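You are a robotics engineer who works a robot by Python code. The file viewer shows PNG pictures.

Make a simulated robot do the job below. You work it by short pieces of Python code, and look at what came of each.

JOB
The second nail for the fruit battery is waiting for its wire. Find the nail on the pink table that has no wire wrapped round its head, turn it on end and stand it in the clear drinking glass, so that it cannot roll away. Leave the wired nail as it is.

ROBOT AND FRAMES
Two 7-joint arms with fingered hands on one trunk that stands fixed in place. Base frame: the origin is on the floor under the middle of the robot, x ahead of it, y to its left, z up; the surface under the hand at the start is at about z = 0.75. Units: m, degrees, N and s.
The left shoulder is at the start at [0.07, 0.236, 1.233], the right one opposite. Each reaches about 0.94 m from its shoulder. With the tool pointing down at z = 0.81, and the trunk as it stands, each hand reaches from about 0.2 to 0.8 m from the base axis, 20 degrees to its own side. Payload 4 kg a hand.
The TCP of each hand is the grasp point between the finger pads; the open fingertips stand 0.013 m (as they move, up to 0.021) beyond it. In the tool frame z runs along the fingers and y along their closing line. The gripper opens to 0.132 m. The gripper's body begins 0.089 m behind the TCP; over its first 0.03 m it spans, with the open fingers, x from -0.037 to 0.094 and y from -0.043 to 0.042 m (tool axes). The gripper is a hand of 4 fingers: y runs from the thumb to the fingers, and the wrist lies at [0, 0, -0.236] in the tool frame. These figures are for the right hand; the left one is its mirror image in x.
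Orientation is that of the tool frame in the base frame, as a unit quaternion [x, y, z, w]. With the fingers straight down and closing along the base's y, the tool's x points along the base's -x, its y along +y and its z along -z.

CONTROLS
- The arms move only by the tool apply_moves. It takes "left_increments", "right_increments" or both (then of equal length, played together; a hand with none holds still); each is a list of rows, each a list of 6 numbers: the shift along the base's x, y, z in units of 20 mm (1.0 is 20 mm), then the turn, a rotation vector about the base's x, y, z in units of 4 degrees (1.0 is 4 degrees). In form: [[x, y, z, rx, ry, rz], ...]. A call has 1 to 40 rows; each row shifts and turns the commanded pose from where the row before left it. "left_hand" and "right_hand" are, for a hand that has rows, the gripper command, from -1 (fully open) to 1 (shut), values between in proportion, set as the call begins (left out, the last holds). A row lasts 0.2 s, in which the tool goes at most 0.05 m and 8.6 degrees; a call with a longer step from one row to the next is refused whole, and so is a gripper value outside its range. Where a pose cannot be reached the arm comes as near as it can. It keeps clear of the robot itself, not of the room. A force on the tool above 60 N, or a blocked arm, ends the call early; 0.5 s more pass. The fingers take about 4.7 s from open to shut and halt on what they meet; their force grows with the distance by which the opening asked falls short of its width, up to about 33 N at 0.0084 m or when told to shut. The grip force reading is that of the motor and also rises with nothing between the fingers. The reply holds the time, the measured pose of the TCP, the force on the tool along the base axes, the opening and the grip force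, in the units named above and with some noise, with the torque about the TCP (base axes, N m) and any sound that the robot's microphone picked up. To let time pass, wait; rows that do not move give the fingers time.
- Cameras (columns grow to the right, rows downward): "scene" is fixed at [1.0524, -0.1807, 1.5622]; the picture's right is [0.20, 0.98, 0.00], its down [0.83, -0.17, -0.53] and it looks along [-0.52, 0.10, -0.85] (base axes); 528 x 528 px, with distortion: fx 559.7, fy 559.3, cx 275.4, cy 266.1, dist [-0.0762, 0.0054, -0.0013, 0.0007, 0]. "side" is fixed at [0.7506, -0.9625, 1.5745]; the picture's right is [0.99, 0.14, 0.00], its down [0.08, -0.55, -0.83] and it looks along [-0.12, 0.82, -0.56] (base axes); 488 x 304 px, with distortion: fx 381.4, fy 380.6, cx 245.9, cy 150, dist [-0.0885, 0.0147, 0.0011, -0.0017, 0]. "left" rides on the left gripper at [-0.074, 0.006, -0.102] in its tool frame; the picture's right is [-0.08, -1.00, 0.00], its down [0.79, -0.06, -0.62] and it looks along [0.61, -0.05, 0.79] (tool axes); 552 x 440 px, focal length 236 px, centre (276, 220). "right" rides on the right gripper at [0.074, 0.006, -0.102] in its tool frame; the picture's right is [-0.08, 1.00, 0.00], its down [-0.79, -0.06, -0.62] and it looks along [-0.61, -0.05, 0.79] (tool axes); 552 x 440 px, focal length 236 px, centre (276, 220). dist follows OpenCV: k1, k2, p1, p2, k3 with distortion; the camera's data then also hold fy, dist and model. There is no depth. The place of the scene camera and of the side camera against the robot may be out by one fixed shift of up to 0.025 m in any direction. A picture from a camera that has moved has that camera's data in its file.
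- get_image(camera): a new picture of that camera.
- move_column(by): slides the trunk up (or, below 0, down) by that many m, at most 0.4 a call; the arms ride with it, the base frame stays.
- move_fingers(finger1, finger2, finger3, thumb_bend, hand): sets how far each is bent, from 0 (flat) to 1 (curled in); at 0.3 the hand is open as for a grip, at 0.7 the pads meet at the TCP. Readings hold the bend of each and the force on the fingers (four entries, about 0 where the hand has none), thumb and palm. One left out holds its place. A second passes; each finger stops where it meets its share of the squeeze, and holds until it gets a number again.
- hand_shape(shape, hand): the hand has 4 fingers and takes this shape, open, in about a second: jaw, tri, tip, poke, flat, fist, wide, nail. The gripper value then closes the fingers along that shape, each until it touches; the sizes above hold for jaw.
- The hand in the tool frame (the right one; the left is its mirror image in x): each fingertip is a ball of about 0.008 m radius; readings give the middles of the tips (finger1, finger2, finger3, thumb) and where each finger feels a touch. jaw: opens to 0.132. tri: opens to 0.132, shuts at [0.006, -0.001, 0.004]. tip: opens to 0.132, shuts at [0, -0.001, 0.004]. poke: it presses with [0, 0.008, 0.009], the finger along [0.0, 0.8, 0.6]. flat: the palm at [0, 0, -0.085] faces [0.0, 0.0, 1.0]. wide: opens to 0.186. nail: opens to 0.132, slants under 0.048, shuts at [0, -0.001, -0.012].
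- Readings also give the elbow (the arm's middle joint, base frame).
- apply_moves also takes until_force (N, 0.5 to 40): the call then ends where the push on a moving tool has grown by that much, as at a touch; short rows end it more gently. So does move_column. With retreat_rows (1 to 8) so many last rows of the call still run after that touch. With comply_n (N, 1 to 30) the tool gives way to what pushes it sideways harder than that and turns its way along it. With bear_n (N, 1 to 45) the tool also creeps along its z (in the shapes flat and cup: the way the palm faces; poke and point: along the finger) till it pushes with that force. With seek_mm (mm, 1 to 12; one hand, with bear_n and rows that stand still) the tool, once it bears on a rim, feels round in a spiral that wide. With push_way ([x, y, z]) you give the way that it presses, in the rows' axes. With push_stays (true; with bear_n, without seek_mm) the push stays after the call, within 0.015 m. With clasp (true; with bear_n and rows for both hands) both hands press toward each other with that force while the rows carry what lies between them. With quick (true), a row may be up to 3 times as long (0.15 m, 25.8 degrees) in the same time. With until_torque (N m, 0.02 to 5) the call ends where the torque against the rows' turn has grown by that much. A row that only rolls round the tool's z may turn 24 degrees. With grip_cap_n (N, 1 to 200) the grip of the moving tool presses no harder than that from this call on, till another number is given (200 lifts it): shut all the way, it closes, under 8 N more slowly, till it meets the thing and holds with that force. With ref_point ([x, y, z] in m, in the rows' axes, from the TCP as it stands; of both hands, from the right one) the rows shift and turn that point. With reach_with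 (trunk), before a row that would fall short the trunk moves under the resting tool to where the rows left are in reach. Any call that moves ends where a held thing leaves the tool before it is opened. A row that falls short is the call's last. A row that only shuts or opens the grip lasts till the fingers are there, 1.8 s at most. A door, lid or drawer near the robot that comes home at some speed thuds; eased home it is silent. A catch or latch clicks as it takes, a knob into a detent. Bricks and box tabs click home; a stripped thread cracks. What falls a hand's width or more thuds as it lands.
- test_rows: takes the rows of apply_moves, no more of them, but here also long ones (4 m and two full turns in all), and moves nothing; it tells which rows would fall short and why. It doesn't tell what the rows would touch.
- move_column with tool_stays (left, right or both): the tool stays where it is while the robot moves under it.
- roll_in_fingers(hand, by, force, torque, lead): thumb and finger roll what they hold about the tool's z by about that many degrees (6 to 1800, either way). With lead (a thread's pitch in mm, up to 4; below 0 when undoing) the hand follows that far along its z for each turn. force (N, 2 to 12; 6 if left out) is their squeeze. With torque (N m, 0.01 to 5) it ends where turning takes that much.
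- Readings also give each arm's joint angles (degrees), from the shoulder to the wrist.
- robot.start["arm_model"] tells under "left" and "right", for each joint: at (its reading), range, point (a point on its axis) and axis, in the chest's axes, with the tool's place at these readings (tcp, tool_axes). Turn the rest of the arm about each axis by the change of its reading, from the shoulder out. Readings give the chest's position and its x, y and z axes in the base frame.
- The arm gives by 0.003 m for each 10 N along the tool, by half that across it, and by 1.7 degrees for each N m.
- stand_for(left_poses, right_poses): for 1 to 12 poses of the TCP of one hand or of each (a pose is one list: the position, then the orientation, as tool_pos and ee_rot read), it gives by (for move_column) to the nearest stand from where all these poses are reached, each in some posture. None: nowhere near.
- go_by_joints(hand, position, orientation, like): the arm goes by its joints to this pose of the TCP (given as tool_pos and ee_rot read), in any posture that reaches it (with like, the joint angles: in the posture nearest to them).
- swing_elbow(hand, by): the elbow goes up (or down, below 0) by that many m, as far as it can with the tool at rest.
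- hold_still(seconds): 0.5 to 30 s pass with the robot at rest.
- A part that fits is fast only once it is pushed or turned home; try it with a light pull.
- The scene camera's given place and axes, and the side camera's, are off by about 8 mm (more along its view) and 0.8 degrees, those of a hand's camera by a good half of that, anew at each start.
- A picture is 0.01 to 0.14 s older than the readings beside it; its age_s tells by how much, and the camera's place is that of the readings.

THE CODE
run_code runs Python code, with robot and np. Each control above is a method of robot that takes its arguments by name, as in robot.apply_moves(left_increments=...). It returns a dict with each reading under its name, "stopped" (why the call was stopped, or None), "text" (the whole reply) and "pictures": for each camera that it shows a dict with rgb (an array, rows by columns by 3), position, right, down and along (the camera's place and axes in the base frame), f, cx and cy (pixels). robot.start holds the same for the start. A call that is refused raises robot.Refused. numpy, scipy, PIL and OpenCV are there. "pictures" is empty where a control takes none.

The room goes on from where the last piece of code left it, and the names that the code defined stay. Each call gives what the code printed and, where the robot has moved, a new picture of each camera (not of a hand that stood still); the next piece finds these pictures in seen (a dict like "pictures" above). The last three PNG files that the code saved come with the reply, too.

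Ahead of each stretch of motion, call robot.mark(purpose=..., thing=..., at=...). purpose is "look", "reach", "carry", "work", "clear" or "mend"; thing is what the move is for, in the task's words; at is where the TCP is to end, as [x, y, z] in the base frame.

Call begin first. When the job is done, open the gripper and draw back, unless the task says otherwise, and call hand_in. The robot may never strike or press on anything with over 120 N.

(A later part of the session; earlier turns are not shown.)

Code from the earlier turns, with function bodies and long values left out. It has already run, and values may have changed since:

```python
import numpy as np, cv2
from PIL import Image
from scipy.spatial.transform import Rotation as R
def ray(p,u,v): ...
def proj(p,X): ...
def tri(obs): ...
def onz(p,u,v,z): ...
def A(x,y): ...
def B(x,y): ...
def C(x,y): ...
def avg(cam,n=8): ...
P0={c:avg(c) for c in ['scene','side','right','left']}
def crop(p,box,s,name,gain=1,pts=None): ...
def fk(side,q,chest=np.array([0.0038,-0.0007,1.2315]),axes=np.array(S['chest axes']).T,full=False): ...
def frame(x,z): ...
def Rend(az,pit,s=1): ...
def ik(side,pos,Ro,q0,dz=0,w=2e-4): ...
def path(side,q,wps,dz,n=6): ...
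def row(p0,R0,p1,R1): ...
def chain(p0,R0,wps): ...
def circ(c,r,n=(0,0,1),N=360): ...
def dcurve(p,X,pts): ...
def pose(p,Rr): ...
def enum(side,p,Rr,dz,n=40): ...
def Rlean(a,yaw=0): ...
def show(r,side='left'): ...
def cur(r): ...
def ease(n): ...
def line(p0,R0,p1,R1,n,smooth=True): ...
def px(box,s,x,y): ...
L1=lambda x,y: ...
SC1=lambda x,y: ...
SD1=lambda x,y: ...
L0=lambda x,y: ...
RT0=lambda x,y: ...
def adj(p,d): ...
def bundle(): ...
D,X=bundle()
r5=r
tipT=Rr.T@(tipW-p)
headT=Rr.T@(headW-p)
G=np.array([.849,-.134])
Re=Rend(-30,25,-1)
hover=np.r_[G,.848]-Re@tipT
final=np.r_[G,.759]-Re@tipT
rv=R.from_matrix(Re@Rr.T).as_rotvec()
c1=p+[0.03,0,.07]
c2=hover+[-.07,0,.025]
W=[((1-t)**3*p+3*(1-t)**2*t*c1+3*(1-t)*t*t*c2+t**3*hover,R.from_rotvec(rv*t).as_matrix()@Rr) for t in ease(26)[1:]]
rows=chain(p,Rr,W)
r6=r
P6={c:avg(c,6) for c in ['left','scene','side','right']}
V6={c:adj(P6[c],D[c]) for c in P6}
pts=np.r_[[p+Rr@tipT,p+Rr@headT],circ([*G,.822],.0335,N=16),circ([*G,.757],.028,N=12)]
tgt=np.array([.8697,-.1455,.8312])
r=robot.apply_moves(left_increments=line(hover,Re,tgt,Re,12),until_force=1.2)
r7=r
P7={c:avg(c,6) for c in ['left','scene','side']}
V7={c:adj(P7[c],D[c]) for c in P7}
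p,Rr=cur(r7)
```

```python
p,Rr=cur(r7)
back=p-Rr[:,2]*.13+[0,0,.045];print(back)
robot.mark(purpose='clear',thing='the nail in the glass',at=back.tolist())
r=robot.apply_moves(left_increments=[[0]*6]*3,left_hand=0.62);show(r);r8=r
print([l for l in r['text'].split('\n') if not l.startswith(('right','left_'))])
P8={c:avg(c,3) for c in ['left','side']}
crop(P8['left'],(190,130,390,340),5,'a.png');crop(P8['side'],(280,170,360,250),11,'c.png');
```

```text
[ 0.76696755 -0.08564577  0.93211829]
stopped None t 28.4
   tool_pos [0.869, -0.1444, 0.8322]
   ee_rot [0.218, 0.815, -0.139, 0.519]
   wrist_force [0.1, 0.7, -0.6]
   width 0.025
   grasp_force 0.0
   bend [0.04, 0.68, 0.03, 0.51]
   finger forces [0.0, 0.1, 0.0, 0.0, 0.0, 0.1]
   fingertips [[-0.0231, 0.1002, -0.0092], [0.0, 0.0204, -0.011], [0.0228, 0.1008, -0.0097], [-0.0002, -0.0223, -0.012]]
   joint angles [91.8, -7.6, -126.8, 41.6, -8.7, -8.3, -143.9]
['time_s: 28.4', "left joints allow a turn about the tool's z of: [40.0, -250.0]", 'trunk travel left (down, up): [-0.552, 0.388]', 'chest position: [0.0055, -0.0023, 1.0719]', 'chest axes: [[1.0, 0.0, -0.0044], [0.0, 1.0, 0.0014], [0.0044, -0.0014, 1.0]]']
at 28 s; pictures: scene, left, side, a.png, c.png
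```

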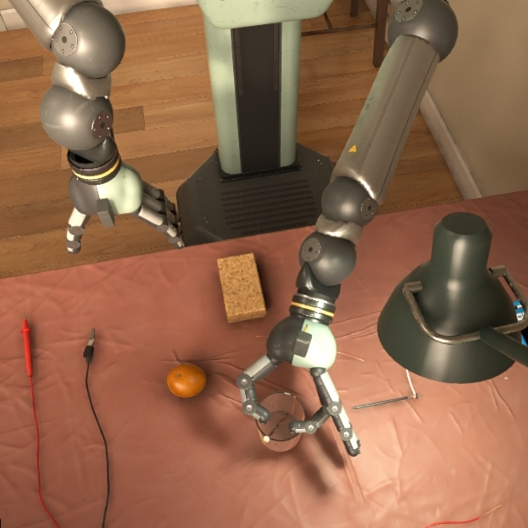

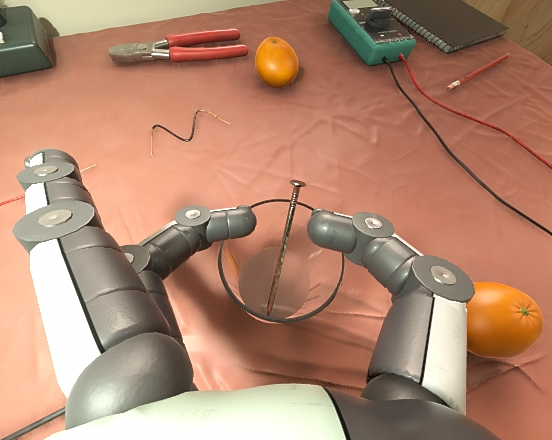

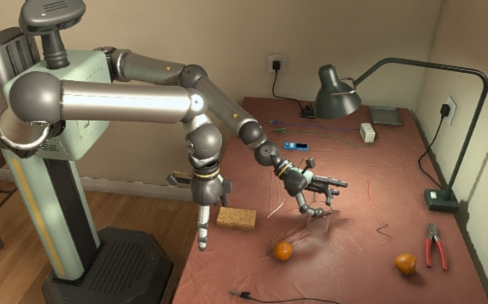

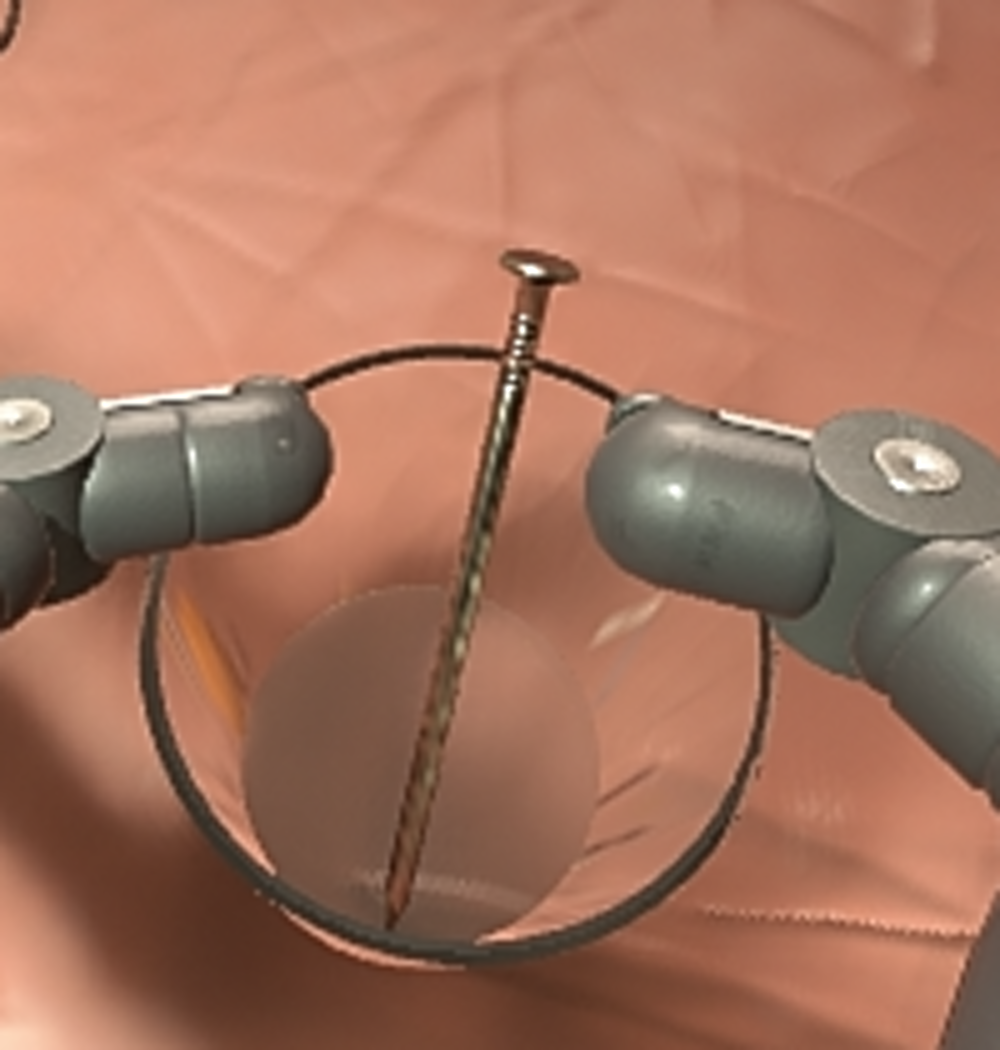

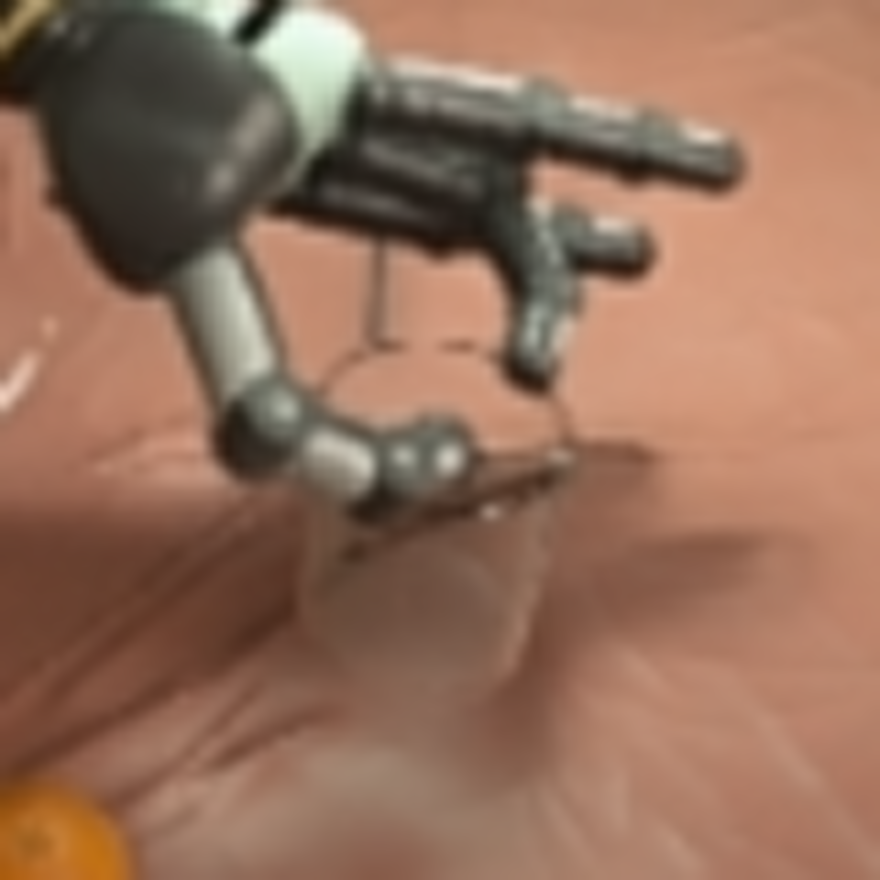

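```python
P8={c:avg(c,6) for c in ['left','side','scene','right']};V8={c:adj(P8[c],D[c]) for c in P8}
crop(P8['scene'],(240,385,320,465),11,'b.png');crop(P8['left'],(190,130,390,340),5,'a.png');crop(P8['side'],(295,190,345,245),16,'c.png',2);
t8,e1=tri([(V8['left'],*px((190,130),5,388,932)),(V8['side'],*px((280,170),11,338,560))])
h8,e2=tri([(V8['left'],*px((190,130),5,540,265)),(V8['side'],*px((280,170),11,568,460))])
d=h8-t8;print(t8,e1,h8,e2,np.linalg.norm(d),np.degrees(np.arccos(d[2]/np.linalg.norm(d))))
```

```text
[ 0.8293 -0.1209  0.7586] [0.0006, 0.0006] [ 0.8783 -0.1608  0.8394] [0.0003, 0.0003] 0.10257509444304691 38.02746155862009
at 28 s; pictures: b.png, a.png, c.png
```

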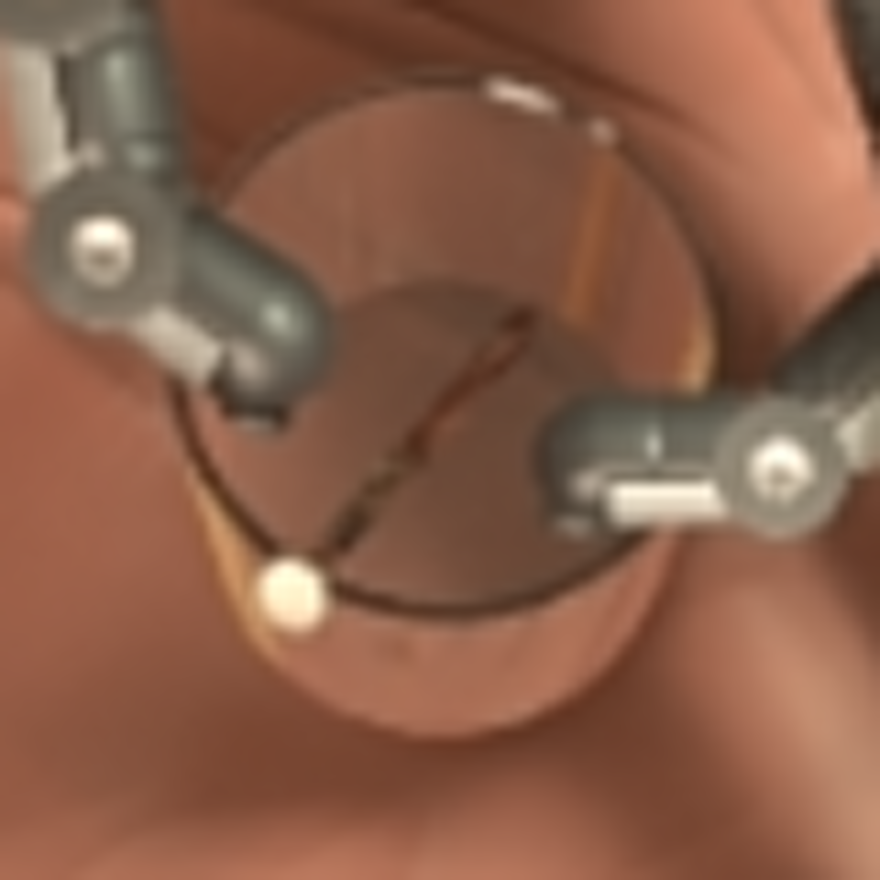

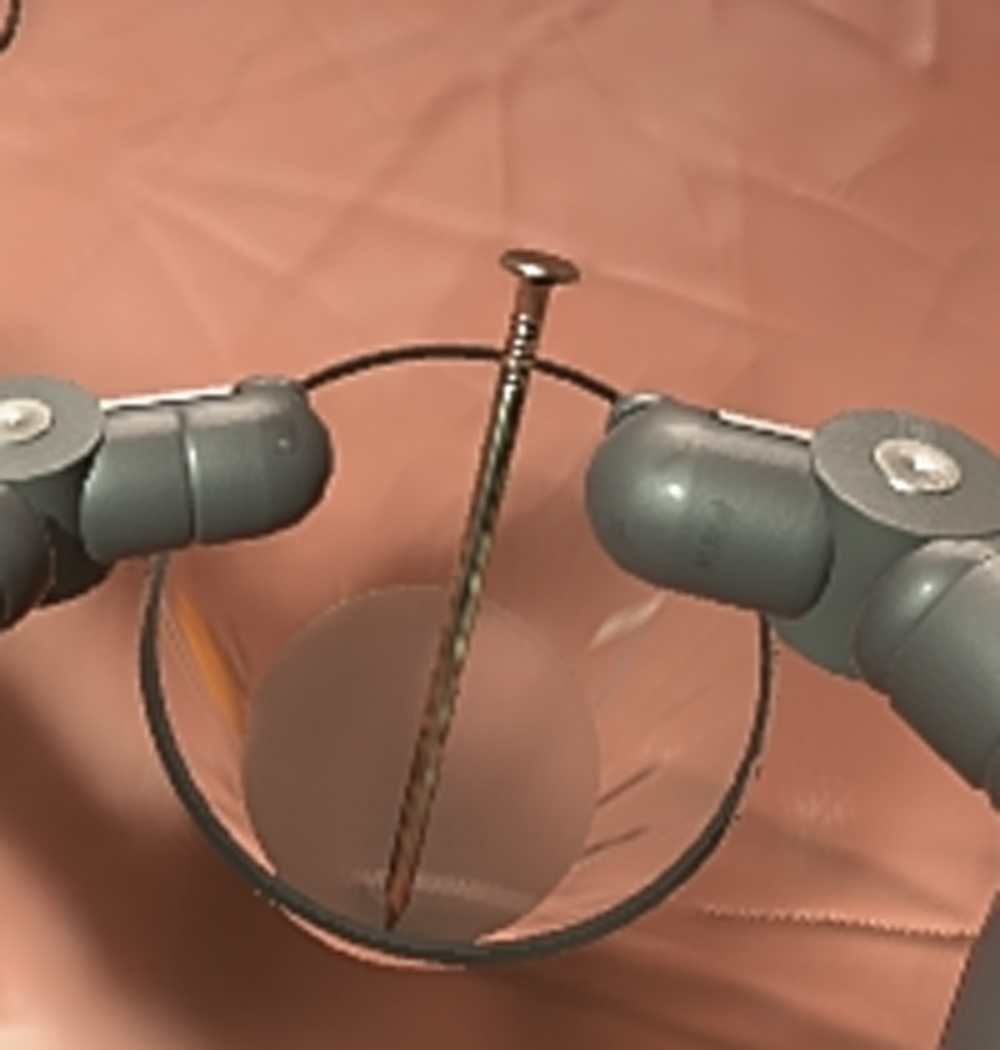

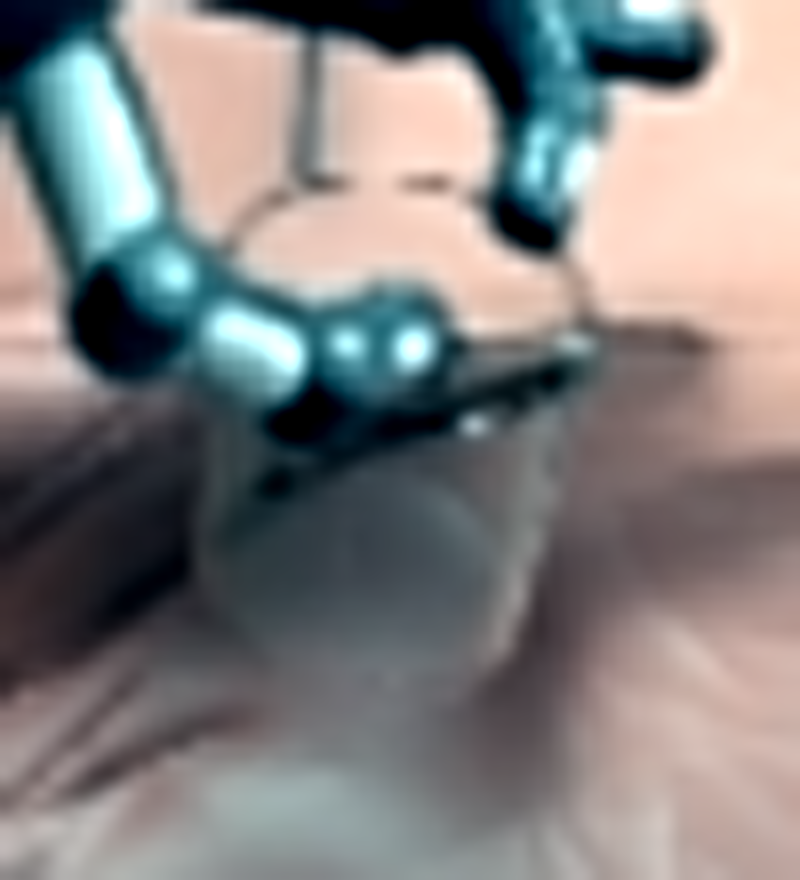

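```python
p,Rr=cur(r8)
rows=line(p,Rr,back,Rr,10)
t=robot.test_rows(left_increments=rows)['text'];print(t)
assert t.startswith('every')
r=robot.apply_moves(left_increments=rows,left_hand=-1,grip_cap_n=200);show(r)
P9={c:avg(c,4) for c in ['scene','side']}
Image.fromarray(np.hstack([crop(P0['scene'],(150,240,440,470),3,None),crop(P9['scene'],(150,240,440,470),3,None)])).save('a.png')
Image.fromarray(np.hstack([crop(P0['side'],(205,165,350,270),5,None),crop(P9['side'],(205,165,350,270),5,None)])).save('b.png')
```

```text
every row is in reach
left fingertips at the last pose, as now bent (base frame): [[0.817, 0.0, 0.957], [0.768, -0.064, 0.937], [0.801, 0.009, 0.915], [0.745, -0.1, 0.937]]
stopped None t 30.9
   tool_pos [0.7658, -0.0849, 0.9314]
   ee_rot [0.218, 0.815, -0.139, 0.519]
   wrist_force [0.1, 0.2, -0.4]
   width 0.1317
   grasp_force 0.0
   bend [0.01, 0.3, 0.01, 0.25]
   finger forces [0.1, 0.0, 0.0, 0.0, 0.0, 0.1]
   fingertips [[-0.0223, 0.1018, -0.0119], [0.0001, 0.0737, 0.0045], [0.0226, 0.1029, -0.0123], [0.0006, -0.0759, 0.0047]]
   joint angles [112.1, 13.3, -122.4, 87.8, -17.5, -24.8, -137.5]
at 31 s; pictures: scene, left, side, a.png, b.png
```

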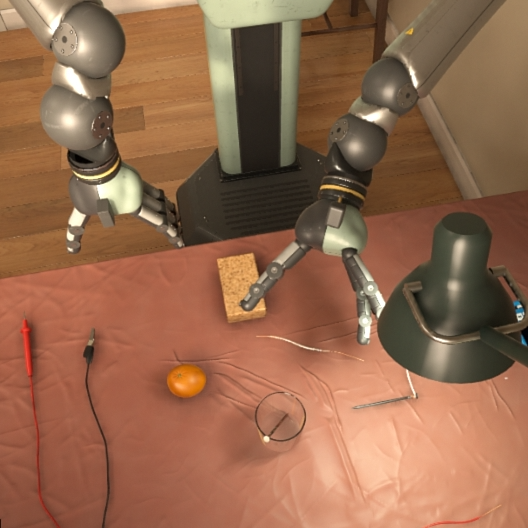

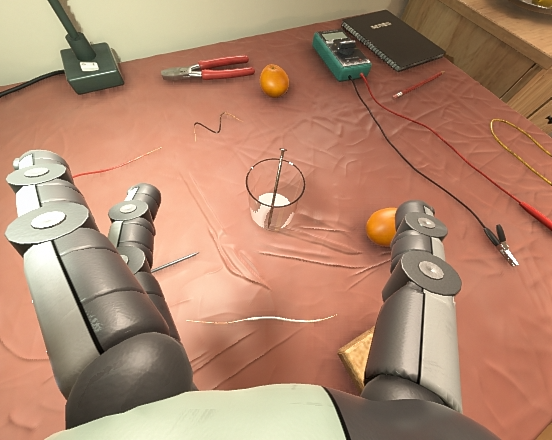

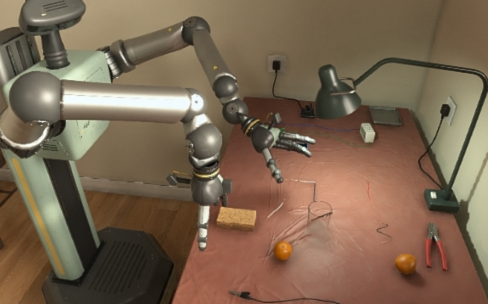

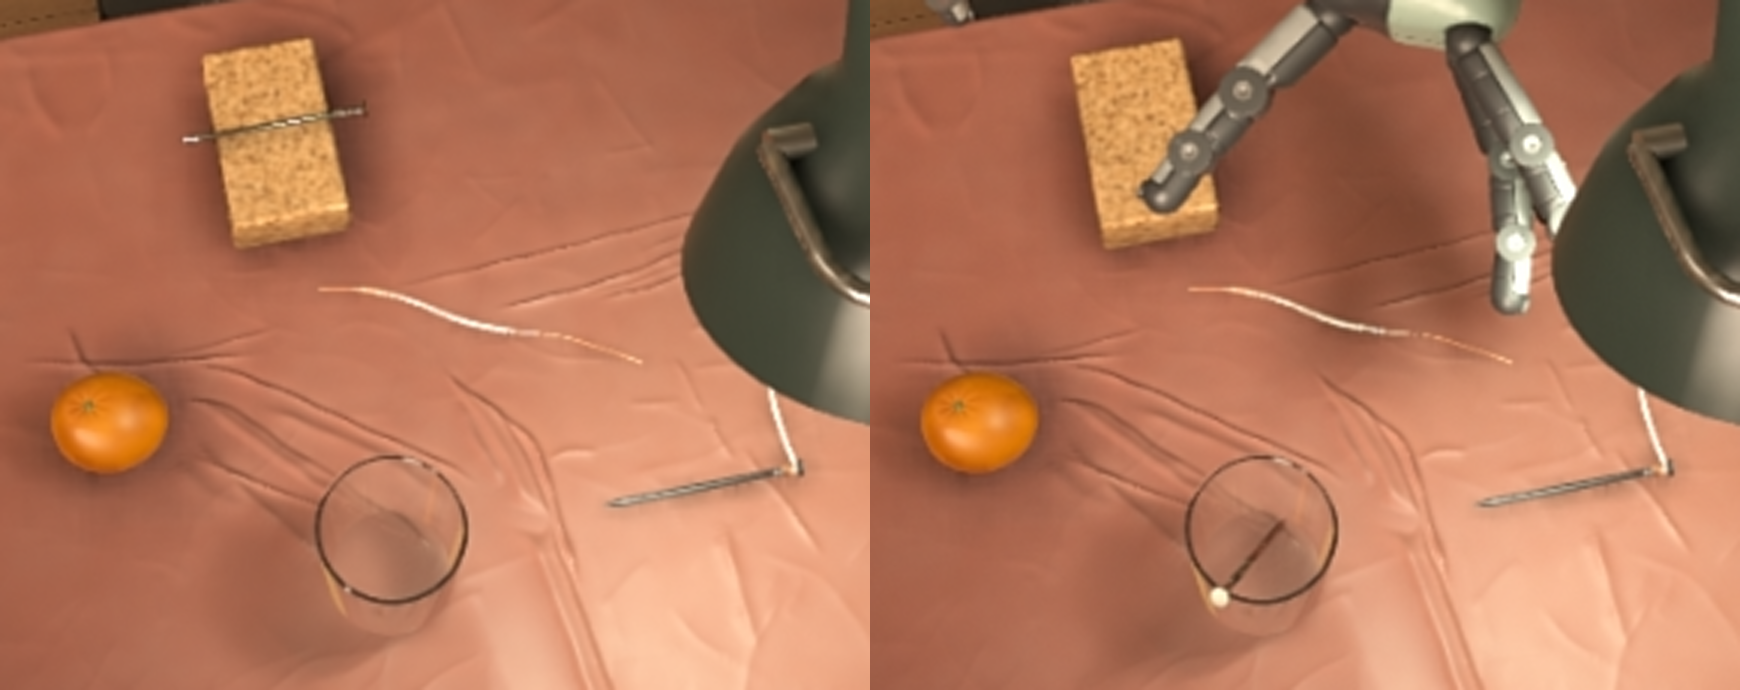

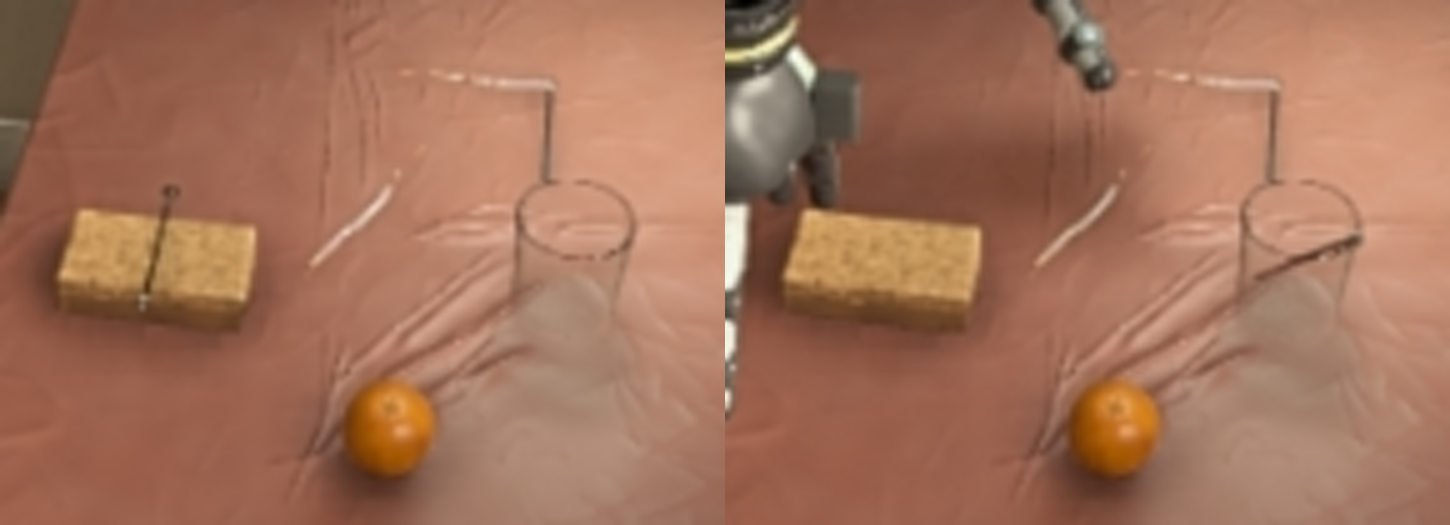

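Request:
hand_in()

```text
Handed in.
```

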